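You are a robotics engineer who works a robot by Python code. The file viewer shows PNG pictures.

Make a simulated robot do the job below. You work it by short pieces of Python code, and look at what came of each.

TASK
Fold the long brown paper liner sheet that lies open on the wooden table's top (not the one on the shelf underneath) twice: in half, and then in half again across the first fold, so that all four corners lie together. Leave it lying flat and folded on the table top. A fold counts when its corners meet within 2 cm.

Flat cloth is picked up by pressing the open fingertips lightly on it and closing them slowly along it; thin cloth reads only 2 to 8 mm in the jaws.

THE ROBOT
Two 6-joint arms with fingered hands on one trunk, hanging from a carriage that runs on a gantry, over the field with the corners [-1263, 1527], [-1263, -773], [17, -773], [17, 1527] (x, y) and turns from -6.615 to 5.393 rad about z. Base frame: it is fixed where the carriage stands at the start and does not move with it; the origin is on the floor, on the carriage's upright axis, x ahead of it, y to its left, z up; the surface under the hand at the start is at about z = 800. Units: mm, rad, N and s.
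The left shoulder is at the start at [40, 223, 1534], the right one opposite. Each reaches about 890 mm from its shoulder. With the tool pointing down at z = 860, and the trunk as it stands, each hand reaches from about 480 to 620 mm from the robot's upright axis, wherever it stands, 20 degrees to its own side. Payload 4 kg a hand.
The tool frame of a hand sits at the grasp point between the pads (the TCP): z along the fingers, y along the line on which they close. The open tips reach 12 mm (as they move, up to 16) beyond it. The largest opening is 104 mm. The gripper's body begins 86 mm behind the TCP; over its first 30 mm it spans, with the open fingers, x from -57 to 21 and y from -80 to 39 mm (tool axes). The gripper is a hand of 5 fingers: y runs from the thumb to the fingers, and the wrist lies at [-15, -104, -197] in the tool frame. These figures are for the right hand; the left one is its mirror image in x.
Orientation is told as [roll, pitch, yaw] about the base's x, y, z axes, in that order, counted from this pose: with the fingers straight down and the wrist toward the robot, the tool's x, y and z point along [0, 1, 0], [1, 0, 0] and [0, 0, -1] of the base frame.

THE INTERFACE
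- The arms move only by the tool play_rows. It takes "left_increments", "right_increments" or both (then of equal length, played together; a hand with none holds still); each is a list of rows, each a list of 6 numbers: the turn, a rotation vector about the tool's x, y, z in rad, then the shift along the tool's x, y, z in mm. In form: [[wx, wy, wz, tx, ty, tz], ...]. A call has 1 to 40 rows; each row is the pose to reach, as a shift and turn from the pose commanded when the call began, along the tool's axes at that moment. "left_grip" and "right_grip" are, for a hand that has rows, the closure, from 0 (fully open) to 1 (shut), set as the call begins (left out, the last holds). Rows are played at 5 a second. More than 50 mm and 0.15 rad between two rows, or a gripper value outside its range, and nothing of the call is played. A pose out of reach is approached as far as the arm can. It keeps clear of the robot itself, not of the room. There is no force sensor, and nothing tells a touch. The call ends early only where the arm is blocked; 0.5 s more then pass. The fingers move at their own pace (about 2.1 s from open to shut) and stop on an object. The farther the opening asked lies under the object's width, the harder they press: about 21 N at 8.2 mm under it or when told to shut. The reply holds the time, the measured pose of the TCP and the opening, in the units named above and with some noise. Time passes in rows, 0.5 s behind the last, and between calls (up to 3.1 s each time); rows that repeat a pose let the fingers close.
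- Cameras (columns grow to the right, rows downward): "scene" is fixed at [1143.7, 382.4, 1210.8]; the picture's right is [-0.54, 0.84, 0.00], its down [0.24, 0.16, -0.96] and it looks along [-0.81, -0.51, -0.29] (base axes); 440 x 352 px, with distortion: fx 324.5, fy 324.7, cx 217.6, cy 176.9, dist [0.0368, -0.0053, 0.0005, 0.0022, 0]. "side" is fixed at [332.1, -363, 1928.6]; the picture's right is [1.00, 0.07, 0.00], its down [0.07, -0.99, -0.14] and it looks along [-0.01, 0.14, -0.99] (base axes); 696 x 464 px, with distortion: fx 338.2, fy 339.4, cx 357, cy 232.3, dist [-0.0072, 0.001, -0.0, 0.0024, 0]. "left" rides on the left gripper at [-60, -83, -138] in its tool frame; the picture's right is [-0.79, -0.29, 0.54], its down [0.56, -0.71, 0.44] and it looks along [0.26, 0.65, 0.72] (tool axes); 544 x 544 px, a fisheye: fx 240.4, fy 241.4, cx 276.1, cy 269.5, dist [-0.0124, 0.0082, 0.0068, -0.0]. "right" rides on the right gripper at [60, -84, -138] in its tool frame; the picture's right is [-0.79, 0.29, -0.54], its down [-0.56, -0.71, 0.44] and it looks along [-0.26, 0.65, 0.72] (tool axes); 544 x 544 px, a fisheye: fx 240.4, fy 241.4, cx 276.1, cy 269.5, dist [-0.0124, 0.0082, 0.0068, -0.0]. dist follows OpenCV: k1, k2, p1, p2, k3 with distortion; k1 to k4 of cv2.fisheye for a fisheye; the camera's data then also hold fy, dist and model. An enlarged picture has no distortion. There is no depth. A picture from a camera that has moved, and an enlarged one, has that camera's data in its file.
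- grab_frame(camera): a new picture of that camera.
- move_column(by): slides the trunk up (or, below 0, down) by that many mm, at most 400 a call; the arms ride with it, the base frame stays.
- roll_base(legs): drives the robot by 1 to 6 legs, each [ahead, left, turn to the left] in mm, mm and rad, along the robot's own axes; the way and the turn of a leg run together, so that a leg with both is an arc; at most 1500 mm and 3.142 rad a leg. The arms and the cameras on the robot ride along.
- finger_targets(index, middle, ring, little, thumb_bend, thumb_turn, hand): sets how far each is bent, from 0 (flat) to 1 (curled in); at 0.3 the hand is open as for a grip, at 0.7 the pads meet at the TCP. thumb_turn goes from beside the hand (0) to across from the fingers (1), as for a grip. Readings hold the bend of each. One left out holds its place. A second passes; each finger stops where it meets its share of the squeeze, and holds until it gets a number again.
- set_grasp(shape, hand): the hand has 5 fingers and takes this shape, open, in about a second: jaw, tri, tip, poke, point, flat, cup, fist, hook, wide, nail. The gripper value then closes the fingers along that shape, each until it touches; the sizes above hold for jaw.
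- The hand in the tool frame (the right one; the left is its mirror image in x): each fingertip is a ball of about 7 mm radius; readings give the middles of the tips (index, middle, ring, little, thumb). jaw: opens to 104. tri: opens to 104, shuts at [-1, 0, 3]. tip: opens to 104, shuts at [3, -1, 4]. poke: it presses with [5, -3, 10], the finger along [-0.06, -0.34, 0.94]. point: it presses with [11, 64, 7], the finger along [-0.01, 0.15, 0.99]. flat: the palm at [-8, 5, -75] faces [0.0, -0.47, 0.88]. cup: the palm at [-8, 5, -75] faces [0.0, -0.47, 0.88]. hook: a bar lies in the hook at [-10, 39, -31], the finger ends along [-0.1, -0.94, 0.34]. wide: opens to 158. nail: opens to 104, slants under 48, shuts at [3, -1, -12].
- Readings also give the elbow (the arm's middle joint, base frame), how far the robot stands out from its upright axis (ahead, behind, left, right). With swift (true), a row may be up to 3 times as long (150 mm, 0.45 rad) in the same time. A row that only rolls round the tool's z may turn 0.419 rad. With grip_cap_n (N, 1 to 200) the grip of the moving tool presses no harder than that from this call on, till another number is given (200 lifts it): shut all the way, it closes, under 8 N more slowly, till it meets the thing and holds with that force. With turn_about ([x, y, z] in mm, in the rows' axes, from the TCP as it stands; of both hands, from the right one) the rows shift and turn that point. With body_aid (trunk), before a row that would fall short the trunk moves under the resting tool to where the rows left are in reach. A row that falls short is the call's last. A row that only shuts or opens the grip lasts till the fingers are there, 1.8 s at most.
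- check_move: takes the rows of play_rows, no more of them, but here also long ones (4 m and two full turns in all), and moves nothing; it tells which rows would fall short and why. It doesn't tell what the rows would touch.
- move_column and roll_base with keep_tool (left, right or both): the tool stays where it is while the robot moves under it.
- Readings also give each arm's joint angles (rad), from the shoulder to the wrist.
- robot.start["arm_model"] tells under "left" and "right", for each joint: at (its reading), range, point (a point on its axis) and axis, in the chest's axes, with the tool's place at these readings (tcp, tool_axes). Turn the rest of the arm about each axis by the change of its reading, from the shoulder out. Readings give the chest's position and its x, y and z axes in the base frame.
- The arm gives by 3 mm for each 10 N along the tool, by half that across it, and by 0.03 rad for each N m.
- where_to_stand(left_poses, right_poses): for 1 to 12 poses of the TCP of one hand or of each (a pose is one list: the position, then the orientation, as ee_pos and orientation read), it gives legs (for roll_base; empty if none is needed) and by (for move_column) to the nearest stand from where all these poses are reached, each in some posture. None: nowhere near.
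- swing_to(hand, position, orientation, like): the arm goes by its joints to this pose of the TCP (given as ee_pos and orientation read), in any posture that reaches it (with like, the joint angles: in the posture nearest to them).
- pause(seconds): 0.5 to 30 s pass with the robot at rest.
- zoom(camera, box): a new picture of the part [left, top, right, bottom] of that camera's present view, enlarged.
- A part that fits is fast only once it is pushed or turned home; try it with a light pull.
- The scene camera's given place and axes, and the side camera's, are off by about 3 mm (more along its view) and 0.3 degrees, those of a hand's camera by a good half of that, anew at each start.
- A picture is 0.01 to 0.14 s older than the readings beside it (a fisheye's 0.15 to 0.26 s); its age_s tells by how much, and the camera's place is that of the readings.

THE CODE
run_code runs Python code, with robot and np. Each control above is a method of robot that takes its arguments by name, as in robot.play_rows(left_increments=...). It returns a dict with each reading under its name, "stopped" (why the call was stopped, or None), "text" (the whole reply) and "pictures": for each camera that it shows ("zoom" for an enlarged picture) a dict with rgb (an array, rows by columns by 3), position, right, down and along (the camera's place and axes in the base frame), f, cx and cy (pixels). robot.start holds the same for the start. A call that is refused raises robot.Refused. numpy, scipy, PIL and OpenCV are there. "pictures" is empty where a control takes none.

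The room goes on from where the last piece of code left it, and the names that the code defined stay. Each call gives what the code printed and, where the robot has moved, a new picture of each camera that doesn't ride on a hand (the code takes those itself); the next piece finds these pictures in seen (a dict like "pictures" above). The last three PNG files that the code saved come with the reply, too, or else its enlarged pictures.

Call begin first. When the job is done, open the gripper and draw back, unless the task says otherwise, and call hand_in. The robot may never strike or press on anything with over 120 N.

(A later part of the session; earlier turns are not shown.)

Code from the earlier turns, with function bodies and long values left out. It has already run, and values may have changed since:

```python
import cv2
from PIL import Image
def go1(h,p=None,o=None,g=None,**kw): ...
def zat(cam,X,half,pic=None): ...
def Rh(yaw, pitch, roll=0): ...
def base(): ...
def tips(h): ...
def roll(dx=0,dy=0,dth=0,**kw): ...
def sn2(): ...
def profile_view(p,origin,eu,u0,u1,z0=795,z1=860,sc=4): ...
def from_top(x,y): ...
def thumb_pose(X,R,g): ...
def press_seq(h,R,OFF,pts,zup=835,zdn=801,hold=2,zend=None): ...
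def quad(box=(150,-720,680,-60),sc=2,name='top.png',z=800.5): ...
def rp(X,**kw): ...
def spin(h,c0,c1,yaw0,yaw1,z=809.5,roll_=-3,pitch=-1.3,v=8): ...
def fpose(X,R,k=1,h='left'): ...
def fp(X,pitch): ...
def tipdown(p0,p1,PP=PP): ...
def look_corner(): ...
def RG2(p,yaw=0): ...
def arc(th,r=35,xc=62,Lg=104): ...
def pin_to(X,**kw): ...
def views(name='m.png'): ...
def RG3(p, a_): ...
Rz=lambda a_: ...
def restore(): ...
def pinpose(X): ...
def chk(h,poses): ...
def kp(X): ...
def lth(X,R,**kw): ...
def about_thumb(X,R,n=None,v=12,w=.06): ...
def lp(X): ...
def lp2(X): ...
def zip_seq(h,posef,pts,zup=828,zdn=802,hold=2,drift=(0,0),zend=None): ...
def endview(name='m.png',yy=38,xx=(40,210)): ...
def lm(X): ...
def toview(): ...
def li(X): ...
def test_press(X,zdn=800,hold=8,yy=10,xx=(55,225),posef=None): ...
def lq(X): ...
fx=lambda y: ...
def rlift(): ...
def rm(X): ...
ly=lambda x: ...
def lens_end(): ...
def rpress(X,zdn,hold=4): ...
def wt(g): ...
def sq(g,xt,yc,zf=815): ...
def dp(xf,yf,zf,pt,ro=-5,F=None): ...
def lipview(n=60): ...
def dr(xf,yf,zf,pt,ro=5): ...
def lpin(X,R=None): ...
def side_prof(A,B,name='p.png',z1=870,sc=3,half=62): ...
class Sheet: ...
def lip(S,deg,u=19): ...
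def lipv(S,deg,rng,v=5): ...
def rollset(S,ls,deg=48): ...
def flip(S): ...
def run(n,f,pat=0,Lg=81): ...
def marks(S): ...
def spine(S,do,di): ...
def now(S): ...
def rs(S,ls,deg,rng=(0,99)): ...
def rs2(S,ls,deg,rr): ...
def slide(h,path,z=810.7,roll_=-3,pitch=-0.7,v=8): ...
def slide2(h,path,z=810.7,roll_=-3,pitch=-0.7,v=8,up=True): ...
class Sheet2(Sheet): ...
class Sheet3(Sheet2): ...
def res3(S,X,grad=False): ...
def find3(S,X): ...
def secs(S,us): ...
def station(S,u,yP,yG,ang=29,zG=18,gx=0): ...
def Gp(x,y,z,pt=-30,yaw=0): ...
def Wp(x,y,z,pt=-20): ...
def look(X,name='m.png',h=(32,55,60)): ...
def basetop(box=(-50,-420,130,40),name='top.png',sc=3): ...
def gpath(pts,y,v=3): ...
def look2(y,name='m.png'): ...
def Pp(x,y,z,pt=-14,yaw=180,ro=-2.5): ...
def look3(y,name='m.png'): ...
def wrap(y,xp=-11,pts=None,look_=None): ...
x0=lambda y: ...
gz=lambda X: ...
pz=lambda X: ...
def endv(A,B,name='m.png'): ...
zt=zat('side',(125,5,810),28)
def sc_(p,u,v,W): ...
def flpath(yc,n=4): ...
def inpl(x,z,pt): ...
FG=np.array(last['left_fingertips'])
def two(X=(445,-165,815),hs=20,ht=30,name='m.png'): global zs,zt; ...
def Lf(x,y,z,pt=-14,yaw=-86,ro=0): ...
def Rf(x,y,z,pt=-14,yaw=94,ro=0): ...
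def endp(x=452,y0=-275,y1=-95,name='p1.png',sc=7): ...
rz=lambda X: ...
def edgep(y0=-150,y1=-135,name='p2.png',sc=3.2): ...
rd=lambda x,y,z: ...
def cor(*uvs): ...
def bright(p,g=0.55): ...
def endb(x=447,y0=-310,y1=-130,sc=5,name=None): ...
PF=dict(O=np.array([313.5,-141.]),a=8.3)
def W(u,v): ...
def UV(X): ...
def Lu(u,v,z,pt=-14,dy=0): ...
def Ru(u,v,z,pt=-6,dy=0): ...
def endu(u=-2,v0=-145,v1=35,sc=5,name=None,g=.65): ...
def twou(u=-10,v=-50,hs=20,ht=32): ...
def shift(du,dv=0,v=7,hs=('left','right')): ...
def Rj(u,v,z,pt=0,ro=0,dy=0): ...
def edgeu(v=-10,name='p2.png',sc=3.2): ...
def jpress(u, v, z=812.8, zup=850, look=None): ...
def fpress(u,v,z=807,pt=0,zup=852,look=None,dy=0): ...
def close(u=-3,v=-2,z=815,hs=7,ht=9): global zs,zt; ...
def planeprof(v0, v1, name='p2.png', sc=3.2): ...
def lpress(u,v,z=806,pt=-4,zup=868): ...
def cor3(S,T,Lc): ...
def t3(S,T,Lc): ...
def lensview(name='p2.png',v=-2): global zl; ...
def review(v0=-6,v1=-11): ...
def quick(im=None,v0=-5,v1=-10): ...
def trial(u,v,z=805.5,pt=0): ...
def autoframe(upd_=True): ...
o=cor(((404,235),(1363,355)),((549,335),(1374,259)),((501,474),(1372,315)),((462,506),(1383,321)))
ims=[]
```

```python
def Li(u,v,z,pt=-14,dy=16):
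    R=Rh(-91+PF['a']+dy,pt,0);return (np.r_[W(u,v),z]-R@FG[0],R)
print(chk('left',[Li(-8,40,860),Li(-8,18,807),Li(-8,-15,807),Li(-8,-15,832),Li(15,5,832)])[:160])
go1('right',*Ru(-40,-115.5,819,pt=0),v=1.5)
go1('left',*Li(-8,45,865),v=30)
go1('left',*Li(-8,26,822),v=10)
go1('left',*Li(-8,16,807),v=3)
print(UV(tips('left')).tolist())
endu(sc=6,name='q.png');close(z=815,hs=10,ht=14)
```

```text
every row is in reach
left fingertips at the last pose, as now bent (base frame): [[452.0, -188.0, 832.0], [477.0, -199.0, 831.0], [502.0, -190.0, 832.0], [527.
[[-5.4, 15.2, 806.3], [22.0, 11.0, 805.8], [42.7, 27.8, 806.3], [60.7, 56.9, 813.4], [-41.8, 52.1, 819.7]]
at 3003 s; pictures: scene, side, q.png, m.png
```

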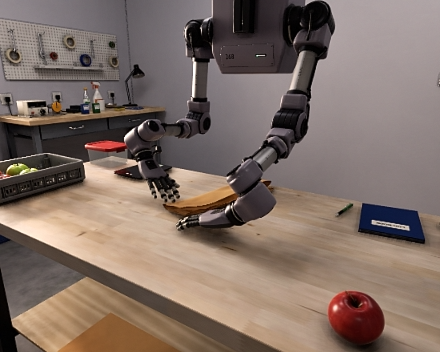

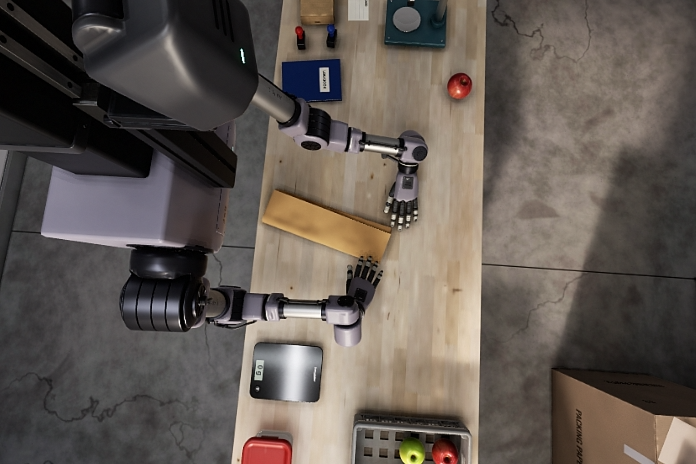

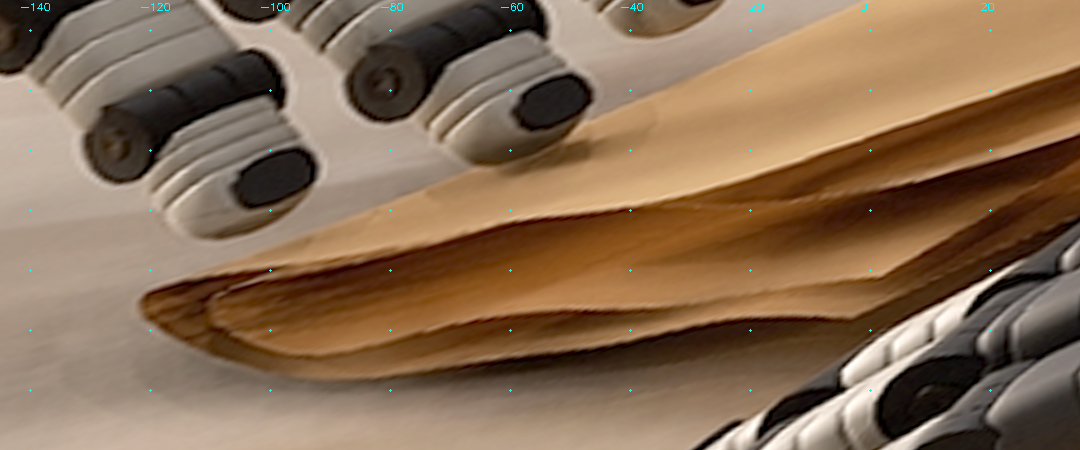

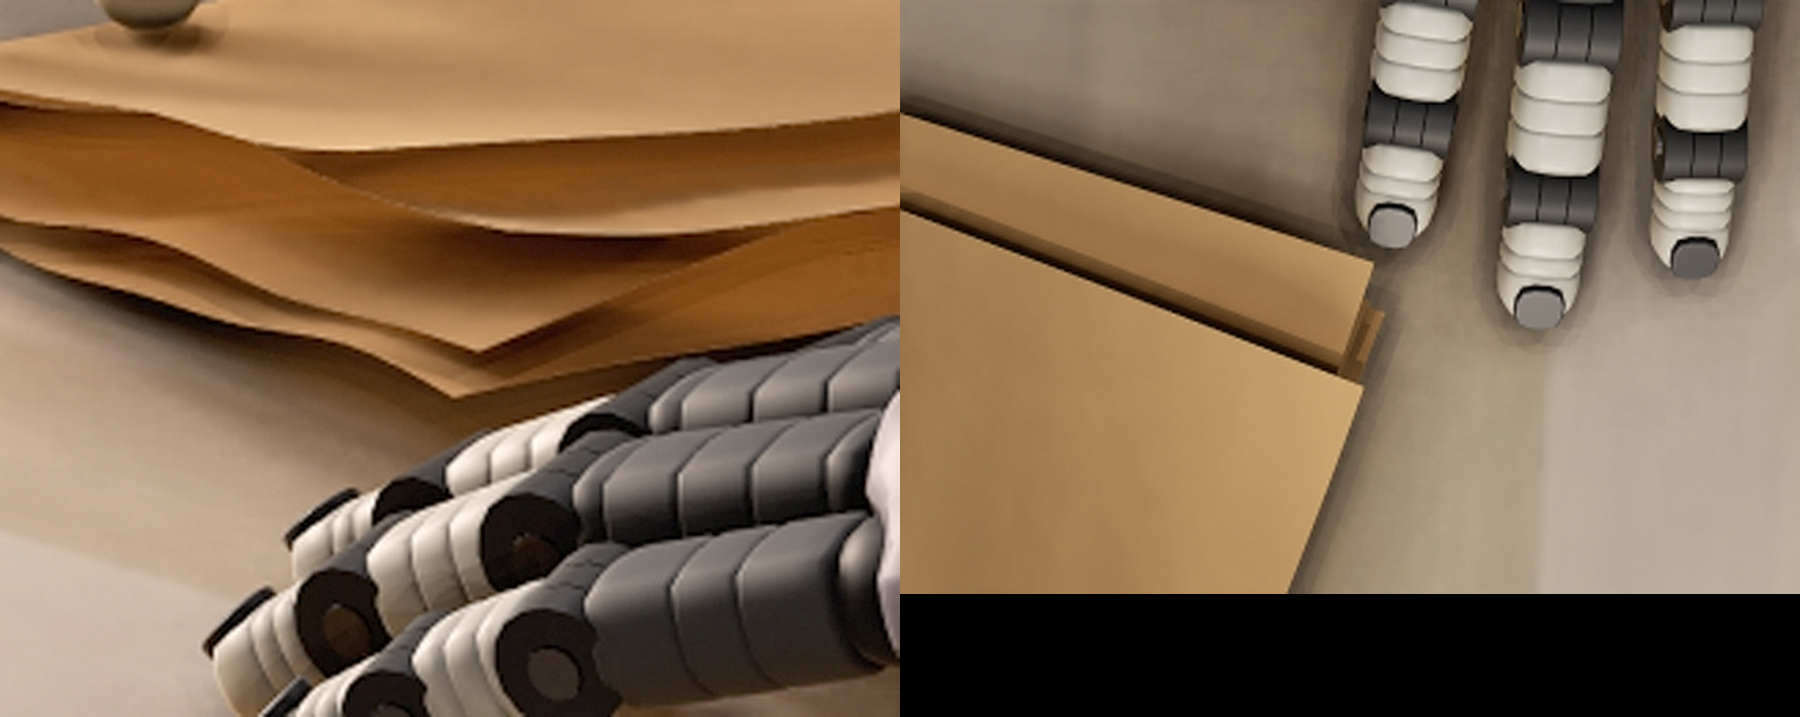

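```python
go1('left',*Li(-10,4,807),v=1.5)
go1('left',*Li(-10,-10,807.5),v=1.5)
print(UV(tips('left'))[:2].tolist());close(z=818,hs=10,ht=14)
```

```text
[[-9.4, -9.8, 807.3], [17.6, -13.0, 807.1]]
at 3008 s; pictures: scene, side, m.png
```

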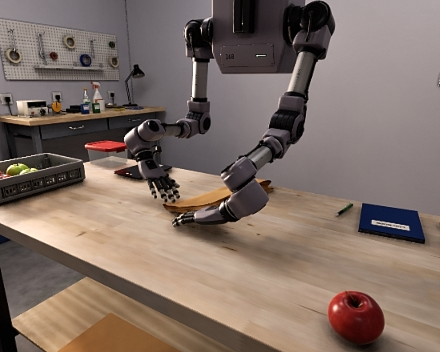

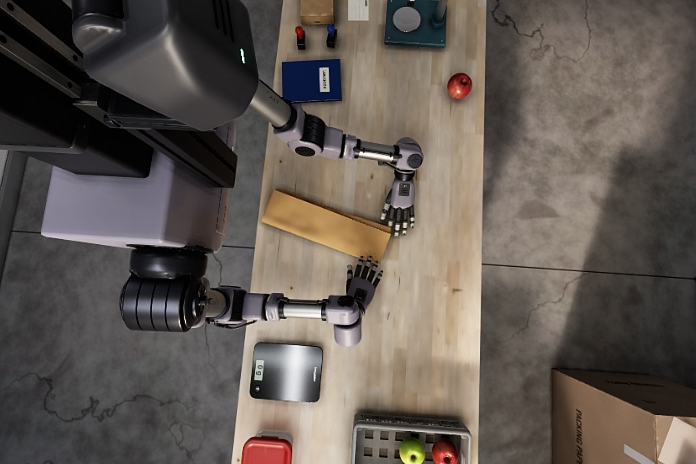

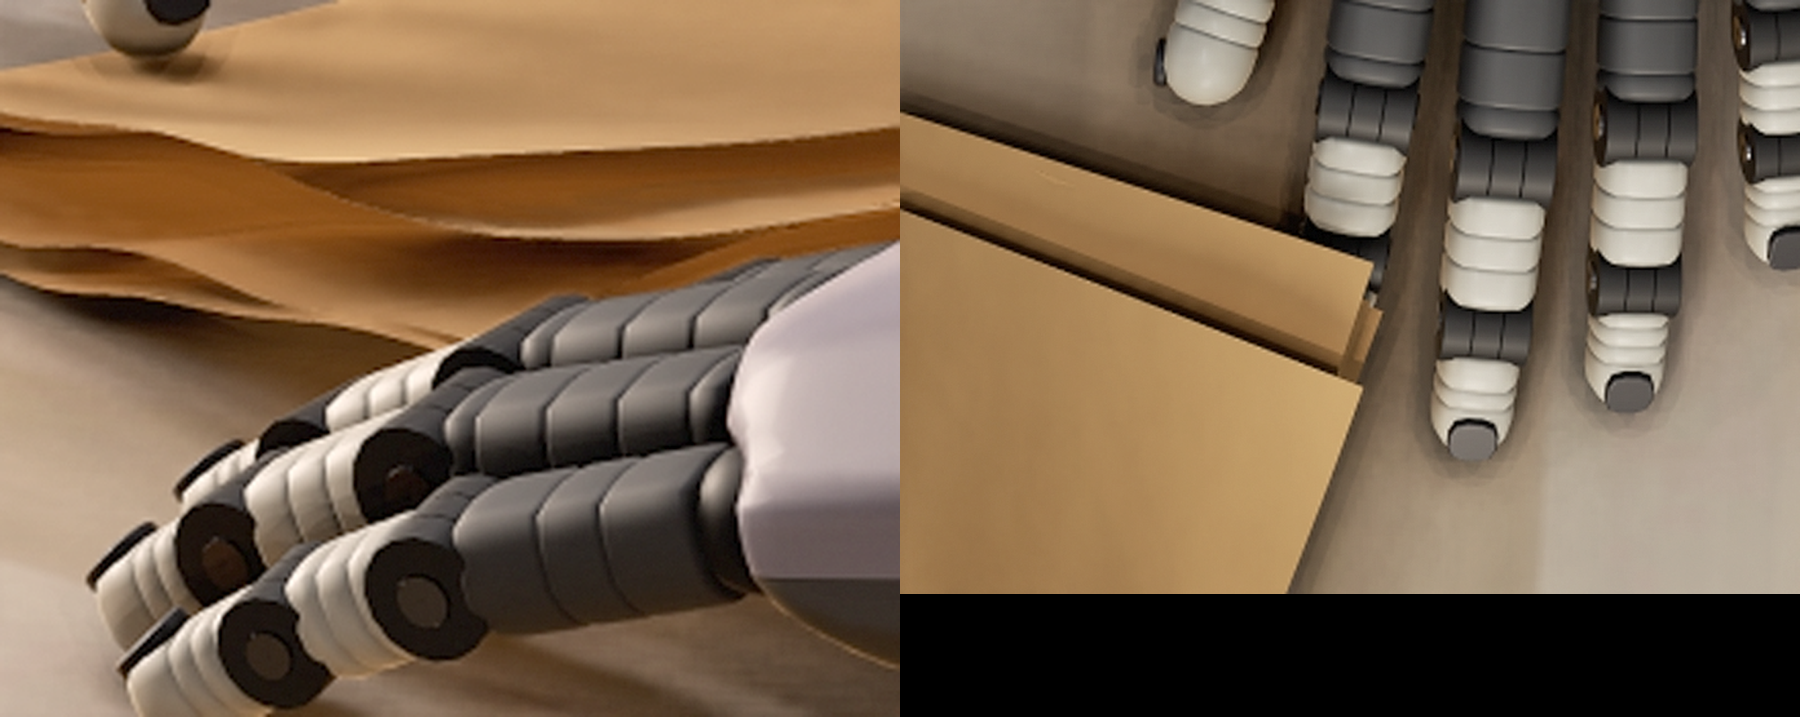

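```python
go1('right',*Ru(-40,-109,840,pt=0),v=2)
go1('right',*Ru(-40,-135,880,pt=0),v=12)
go1('left',*Li(-9,-7,826),v=2)
im=endu(sc=4)
go1('left',*Li(-8,-5,816),v=2)
go1('left',*Li(-2,22,812),v=2)
go1('left',*Li(0,50,865),v=15);go1('left',*Lu(-200,170,960),v=35)
autoframe();quick(im);close(z=822)
```

```text
frame [ 435.9 -189.6] -15.67 xmin 3.0
at 3022 s; pictures: scene, side, q.png, m.png
```

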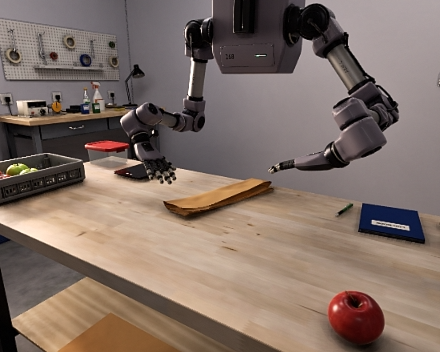

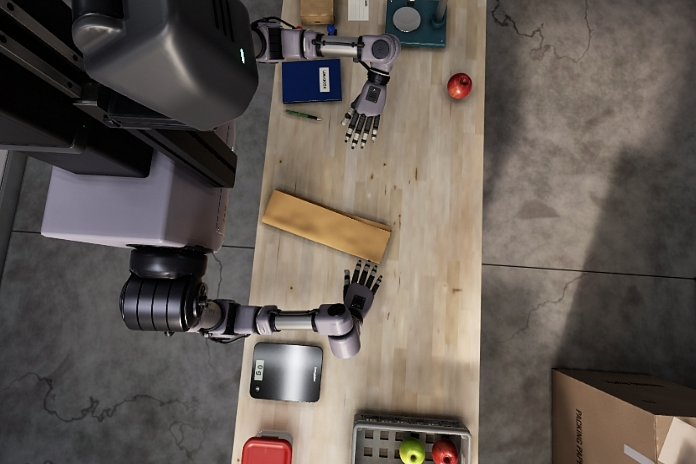

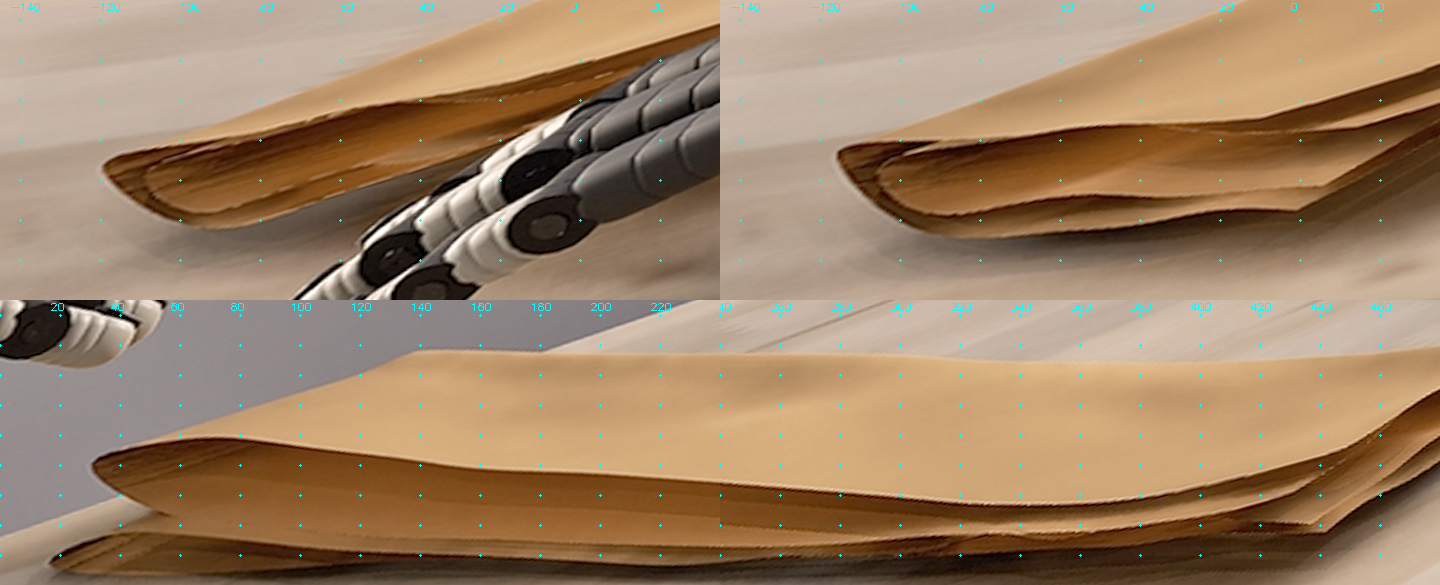

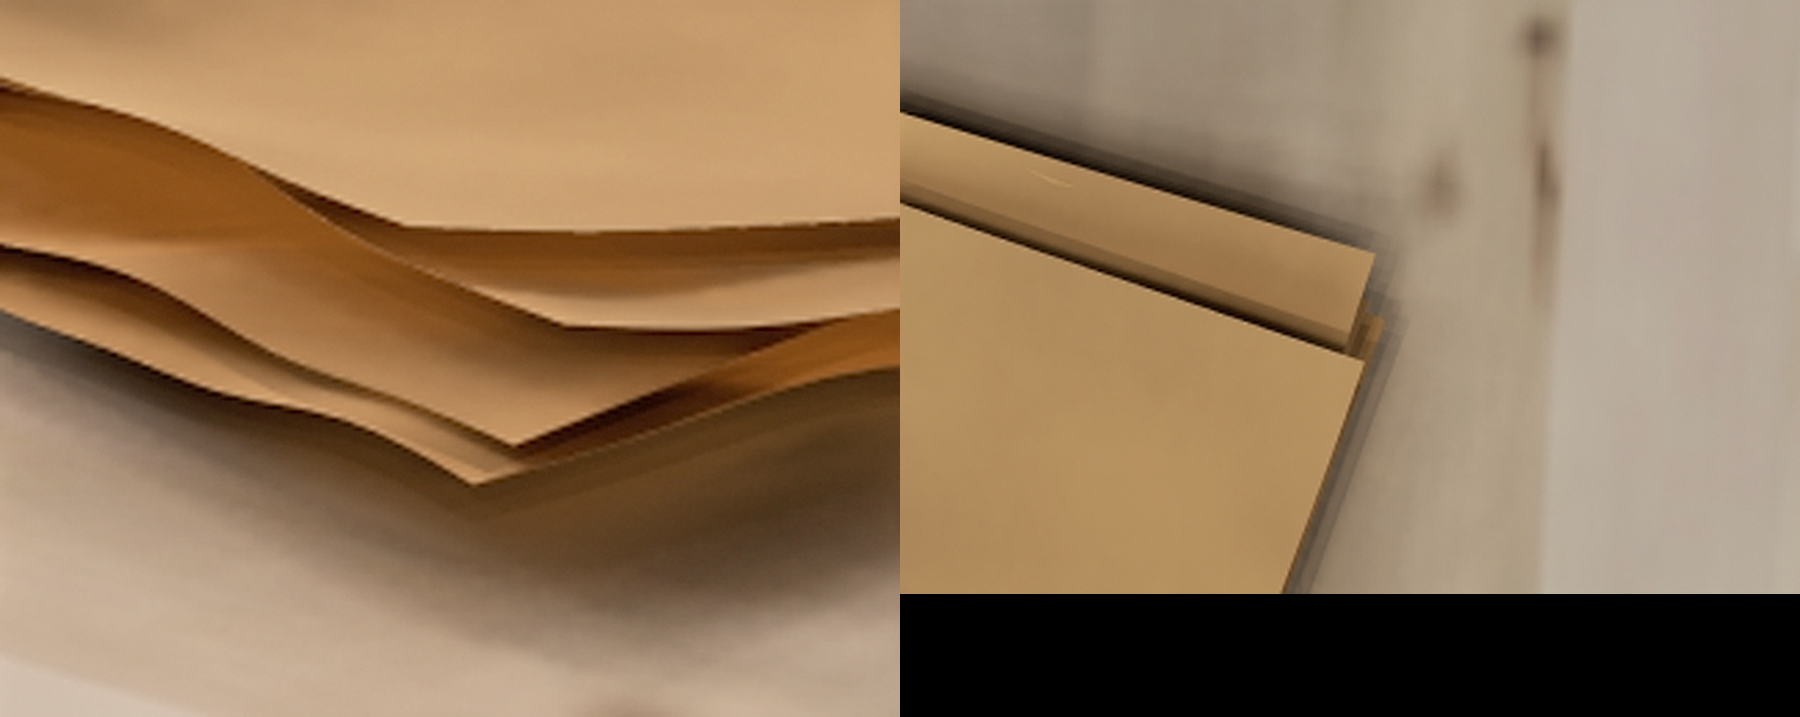

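```python
o=cor(((408,227),(1364,361)),((566,326),(1375,254)),((516,446),(1372,312)),((476,485),(1384,318)))
print(UV(o))
print(chk('right',[Ru(-40,-135,880,pt=0),Ru(-26,-8,865,pt=0,dy=-23),Ru(-26,-8,803,pt=0,dy=-23)])[:420])
```

```text
[ 430.5 -200.   834.9] [0.7 0.7]
[ 431.7 -180.9  829.7] [0.8 0.8]
[ 432.4 -187.9  816.3] [1.8 1.8]
[ 435.3 -189.1  813.3] [0.8 0.8]
[[ 0.  19.8 22.3 24.7]
 [19.8  0.  15.2 18.7]
 [22.3 15.2  0.   4.4]
 [24.7 18.7  4.4  0. ]]
[[ -2.4 -11.5 834.9]
 [ -6.4   7.2 829.7]
 [ -3.8   0.7 816.3]
 [ -0.6   0.3 813.3]]
right hand would fall short: row 2, 3 (row 2: the arm would meet the robot's body; short by 53.0 mm and 0.157 rad; another posture of the arm reaches the last pose; with body_aid the robot looks for a place from which the rows are in reach)
right fingertips at the last pose, as now bent (base frame): [[382.0, -183.0, 809.0], [407.0, -191.0, 803.0], [422.0, -213.0, 808.0], [426.0, -246.0, 820.0], [337.0, -197.0, 831.0
at 3022 s; pictures: scene, side
```

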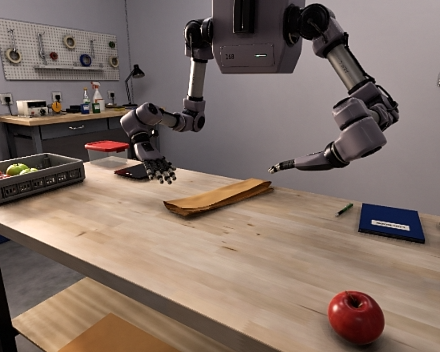

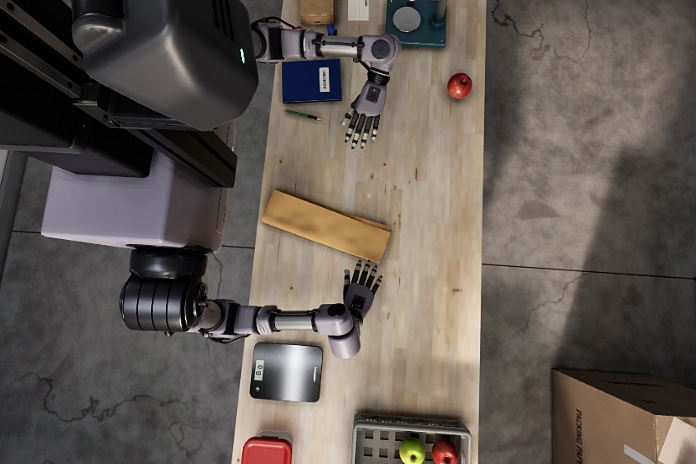

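```python
r=roll(-15,85,0,keep_tool='both');print(r['stopped'],base())
print(chk('right',[Ru(-40,-112,820,pt=0),Ru(-40,-112,860,pt=0),Ru(-26,-8,860,pt=0,dy=-23),Ru(-26,-8,803,pt=0,dy=-23)])[:420])
print(chk('left',[Li(-8,45,865),Li(-8,16,807),Li(-8,-8,807),Li(4,4,807),Li(10,20,830)])[:300])
```

```text
None ((-34.0, -108.4, 0.008), 1373.0)
every row is in reach
right fingertips at the last pose, as now bent (base frame): [[382.0, -183.0, 809.0], [408.0, -190.0, 803.0], [422.0, -212.0, 808.0], [427.0, -245.0, 820.0], [338.0, -197.0, 831.0]]
every row is in reach
left fingertips at the last pose, as now bent (base frame): [[451.0, -174.0, 829.0], [476.0, -185.0, 827.0], [501.0, -176.0, 830.0], [525.0, -152.0, 836.0], [427.0, -129.0, 842.0]]
at 3025 s; pictures: scene, side
```

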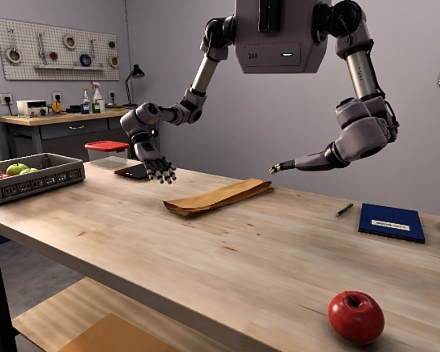

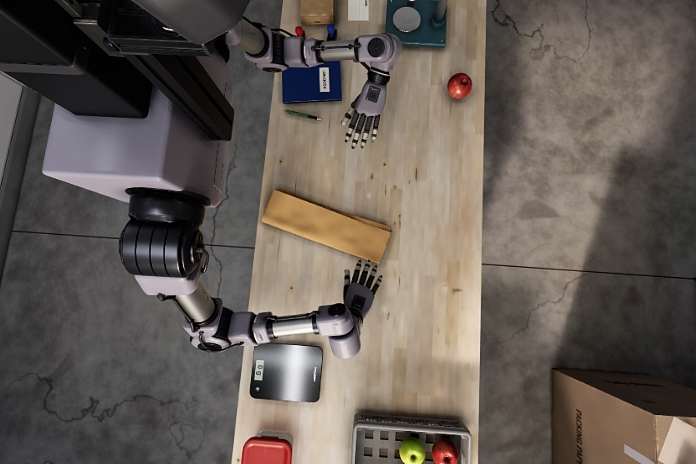

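```python
go1('left',*Li(-6,45,865),v=30)
go1('left',*Li(-6,26,822),v=10)
go1('left',*Li(-5,16,807),v=3)
go1('left',*Li(-4,-3,807),v=1.5)
go1('right',*Ru(-30,-60,880,pt=0,dy=-12),v=20,w=.06)
go1('right',*Ru(-28,-10,858,pt=0,dy=-23),v=12,w=.06)
go1('right',*Ru(-28,-10,822,pt=0,dy=-23),v=3)
print(UV(tips('left'))[:2].tolist(),UV(tips('right'))[:3].tolist());close(u=-10,v=-10,z=815,hs=10,ht=14)
```

```text
[[-3.3, -4.2, 806.4], [24.4, -8.6, 806.3]] [[-55.8, -8.1, 829.0], [-29.0, -9.0, 822.3], [-9.7, -26.6, 827.5]]
at 3039 s; pictures: scene, side, m.png
```

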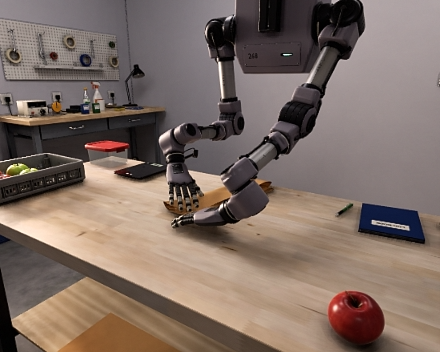

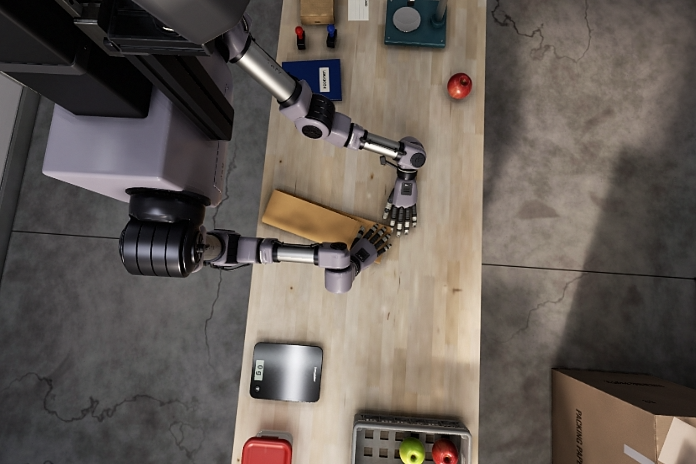

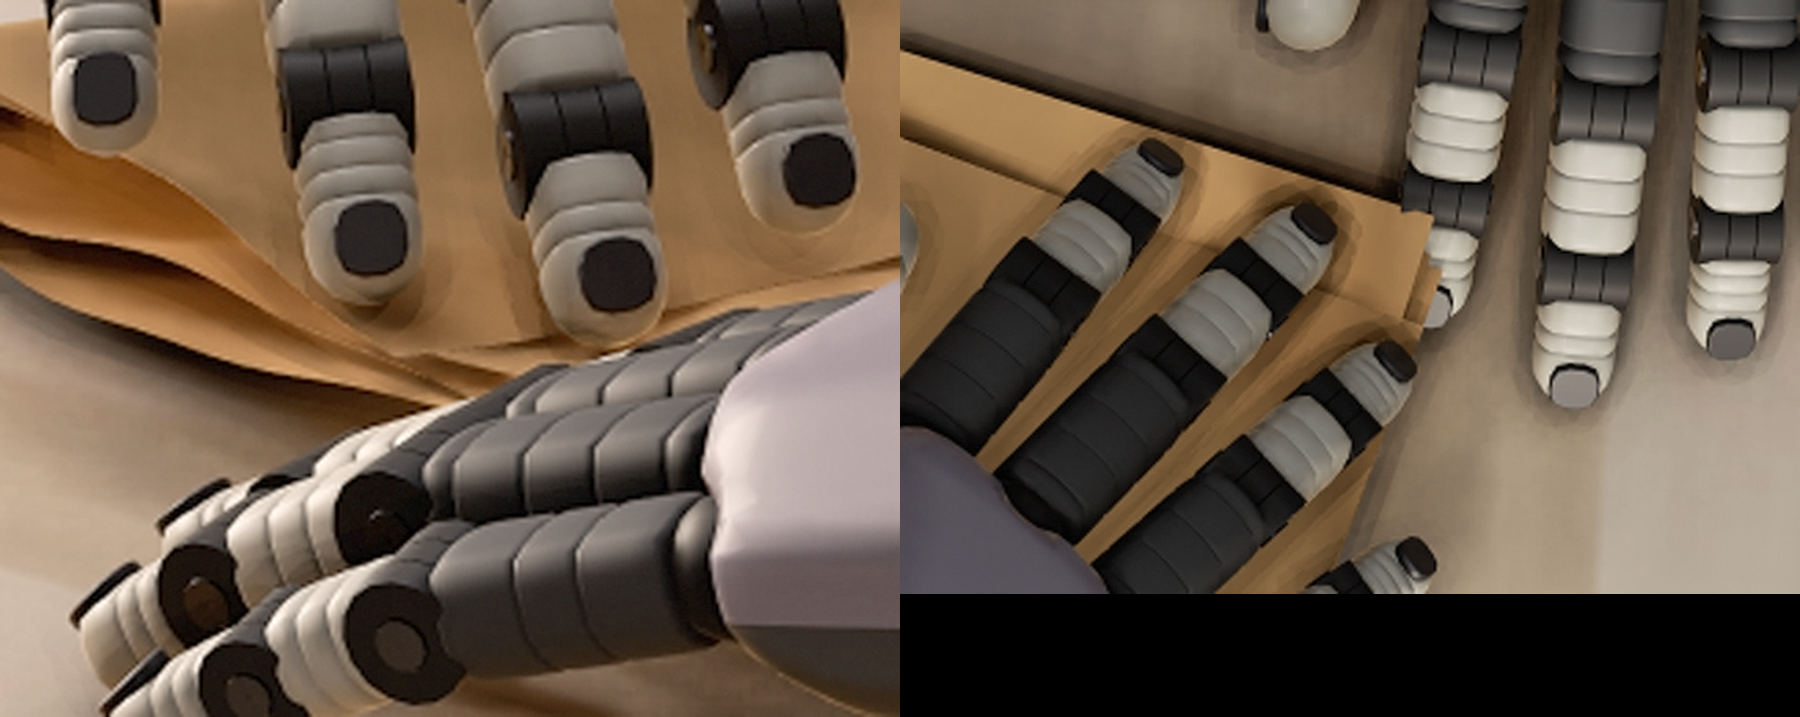

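```python
go1('right',*Ru(-28,-10,802.5,pt=0,dy=-23),v=1.5)
print(UV(tips('left'))[:2].tolist(),UV(tips('right'))[:3].tolist());close(u=-10,v=-10,z=812,hs=8,ht=11)
zl=zat('left',np.r_[W(-8,-5),810],45);Image.fromarray(bright(zl,.7)['rgb']).resize((800,800),Image.LANCZOS).save('l.png')
```

```text
[[-2.9, -2.7, 804.7], [24.3, -7.1, 805.1]] [[-56.1, -8.0, 813.4], [-28.7, -7.6, 809.3], [-9.8, -25.9, 813.5]]
at 3042 s; pictures: scene, side, m.png, l.png
```

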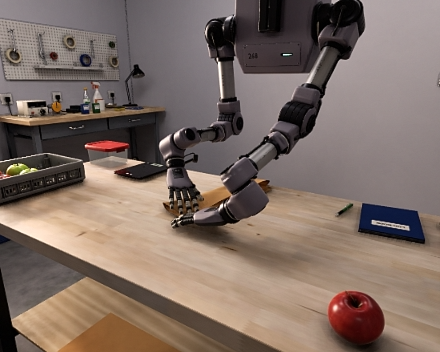

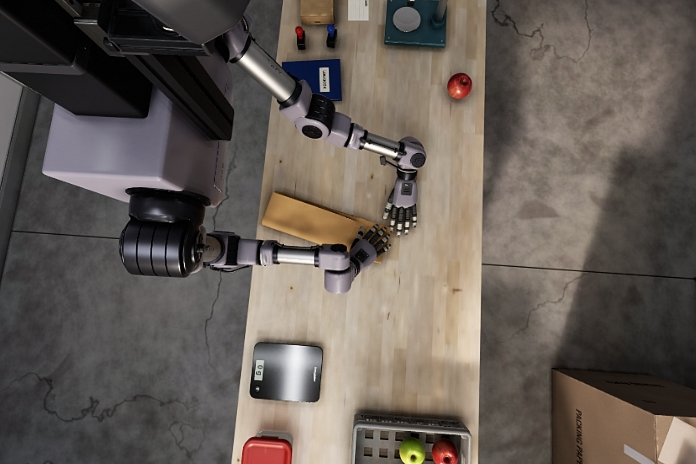

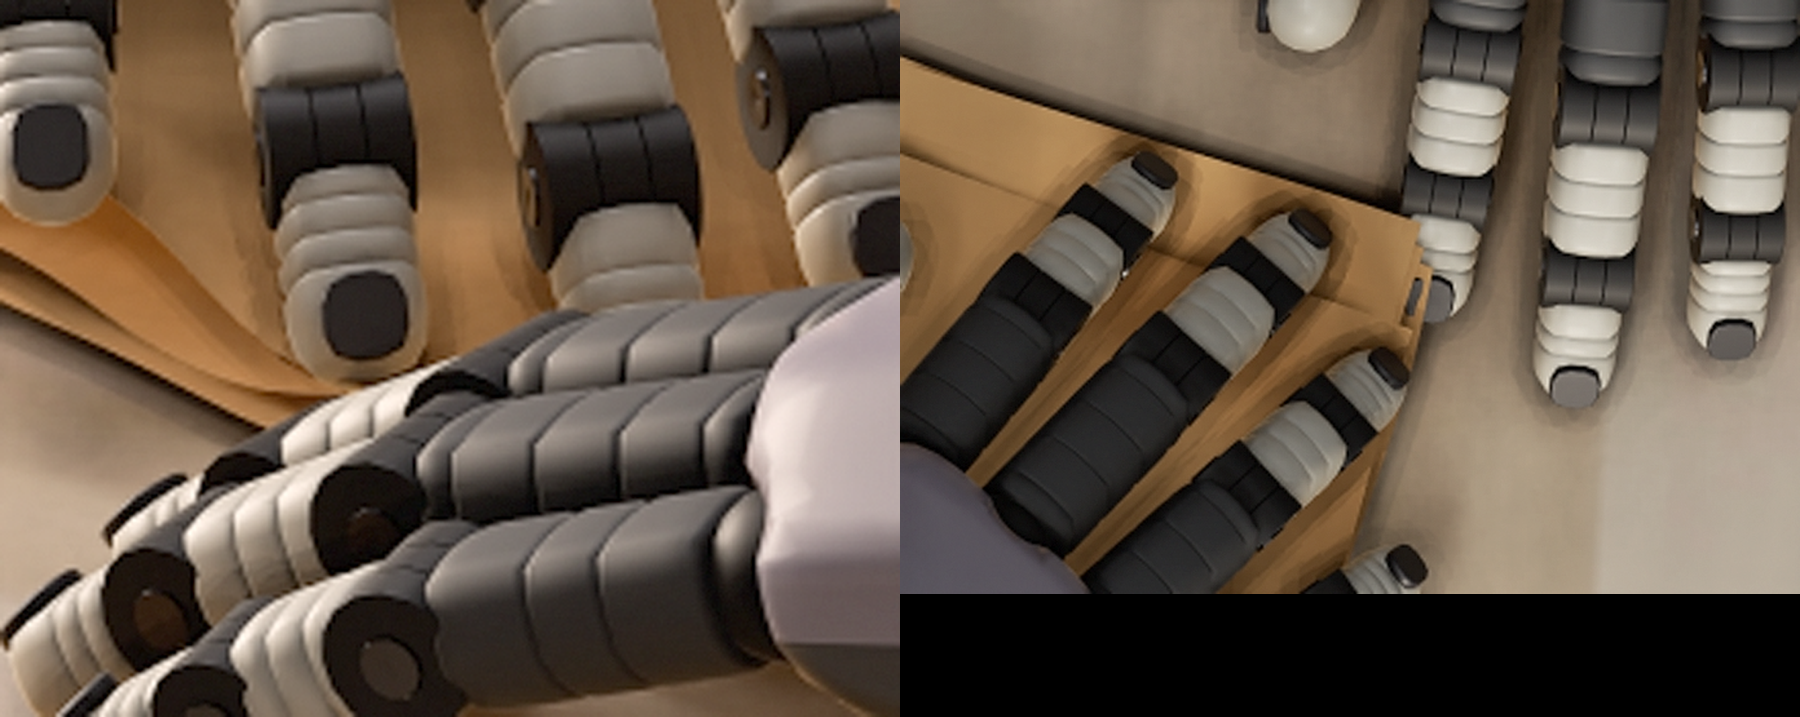

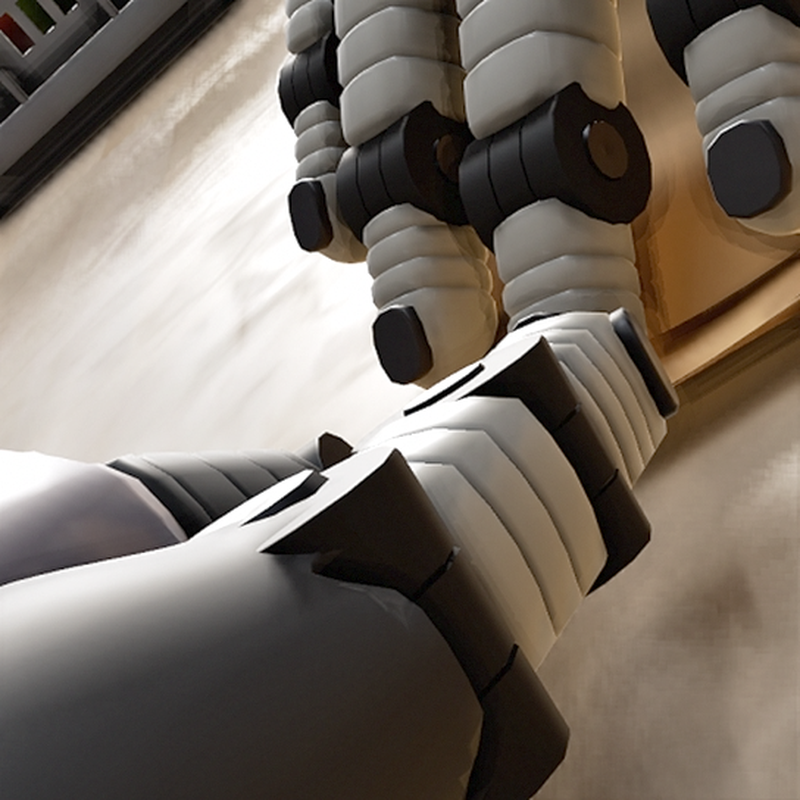

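```python
go1('left',*Li(-6.5,-5,811),v=1)
close(u=-10,v=-10,z=812,hs=8,ht=11);a=zt['rgb'].copy()
go1('left',*Li(-3,-2,808),v=1.5)
go1('left',*Li(6,20,809),v=3)
go1('left',*Li(6,50,865),v=15)
go1('right',*Ru(-28,-10,835,pt=0,dy=-23),v=3)
go1('right',*Ru(-28,-10,865,pt=0,dy=-23),v=8)
go1('right',*Ru(-40,-140,885,pt=0),v=20,w=.08)
go1('left',*Lu(-200,190,960),v=35)
autoframe();quick(cv2.resize(a[60:360,:],(720,300)));close(z=822)
```

```text
frame [ 433.9 -189.8] -10.26 xmin 2.5
at 3057 s; pictures: scene, side, q.png, m.png
```

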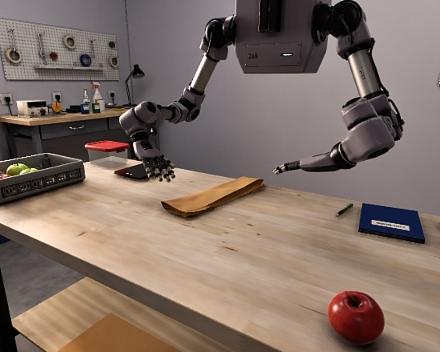

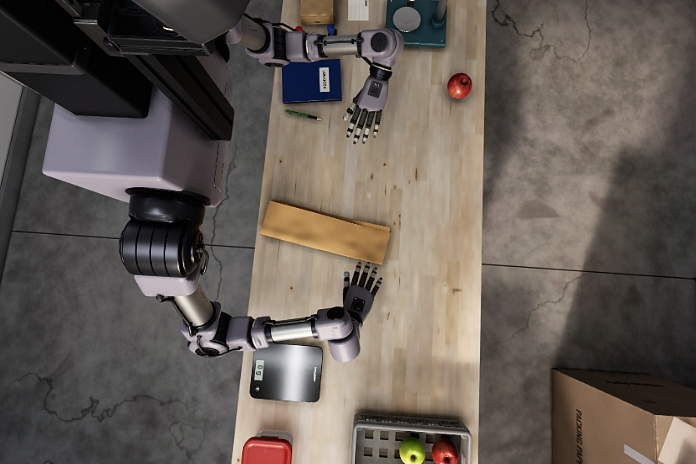

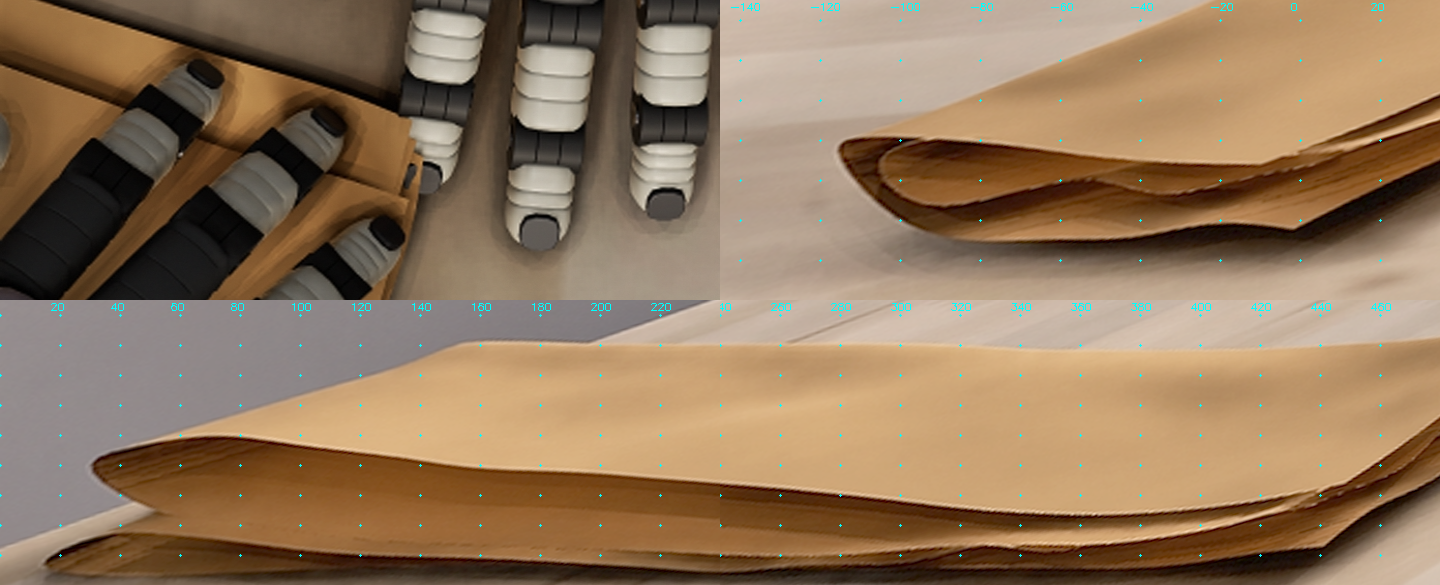

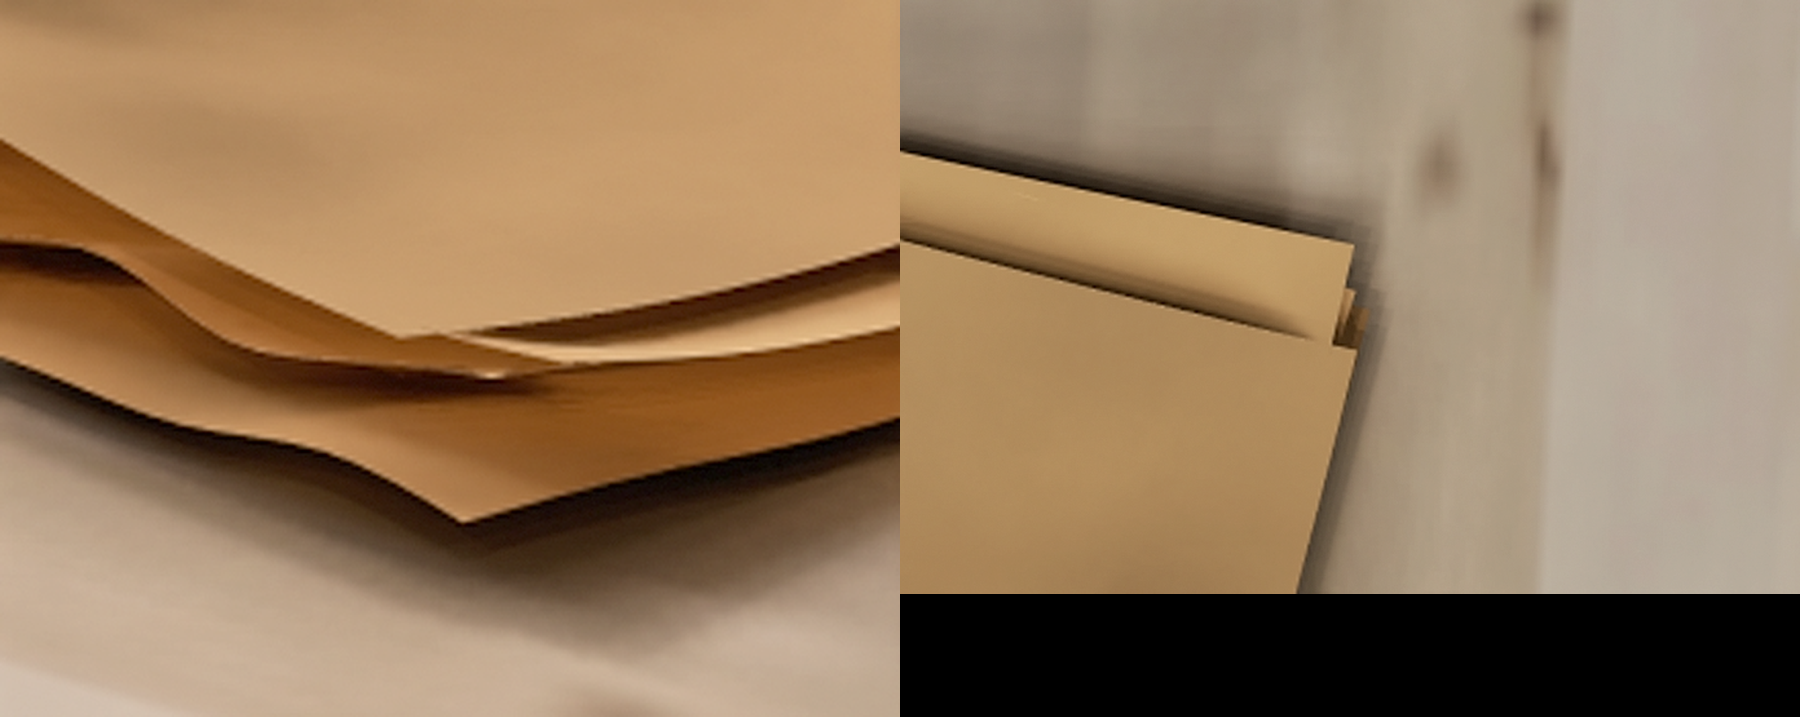

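```python
o=cor(((396,338),(1357,350)),((562,363),(1354,245)),((495,377),(1355,291)),((465,522),(1369,310)))
print(UV(o));endu(sc=7,name='p1.png');
```

```text
[ 430.4 -199.9  823.8] [0.6 0.6]
[ 428.7 -182.1  824.7] [0.9 0.9]
[ 429.5 -189.4  821.9] [0.9 0.9]
[ 433.3 -190.5  808.5] [0.9 0.9]
[[ 0.  17.9 10.7 18.2]
 [17.9  0.   7.9 18.8]
 [10.7  7.9  0.  14. ]
 [18.2 18.8 14.   0. ]]
[[ -1.6 -10.6 823.8]
 [ -6.5   6.6 824.7]
 [ -4.4  -0.5 821.9]
 [ -0.5  -0.8 808.5]]
at 3057 s; pictures: p1.png
```

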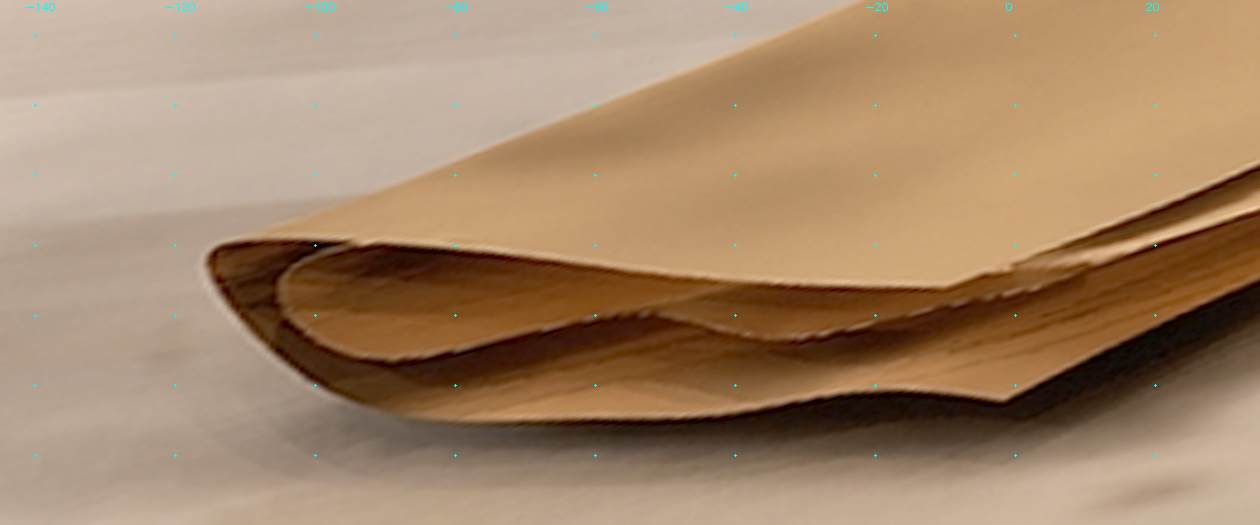

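```python
r=roll(15,-90,0,keep_tool='both');print(r['stopped'],base())
go1('left',*Lu(-320,55,885),v=30)
print(chk('left',[Lu(-408,-14,868),Lu(-408,-14,803)])[:100])
lpress(-408,-14,z=803,pt=-14)
go1('left',*Lu(-300,70,890),v=20);go1('left',*Lu(-200,190,960),v=35)
autoframe();quick();close(z=820)
```

```text
None ((-21.1, -199.5, 0.012), 1372.8)
every row is in reach
left fingertips at the last pose, as now bent (base frame): [[8.0, -116.0, 805
[[-432.2, -3.7, 806.4], [-407.7, -15.7, 807.4], [-381.6, -6.1, 807.0]]
frame [ 428.7 -211.3] -13.19 xmin -3.0
at 3073 s; pictures: scene, side, q.png, m.png
```

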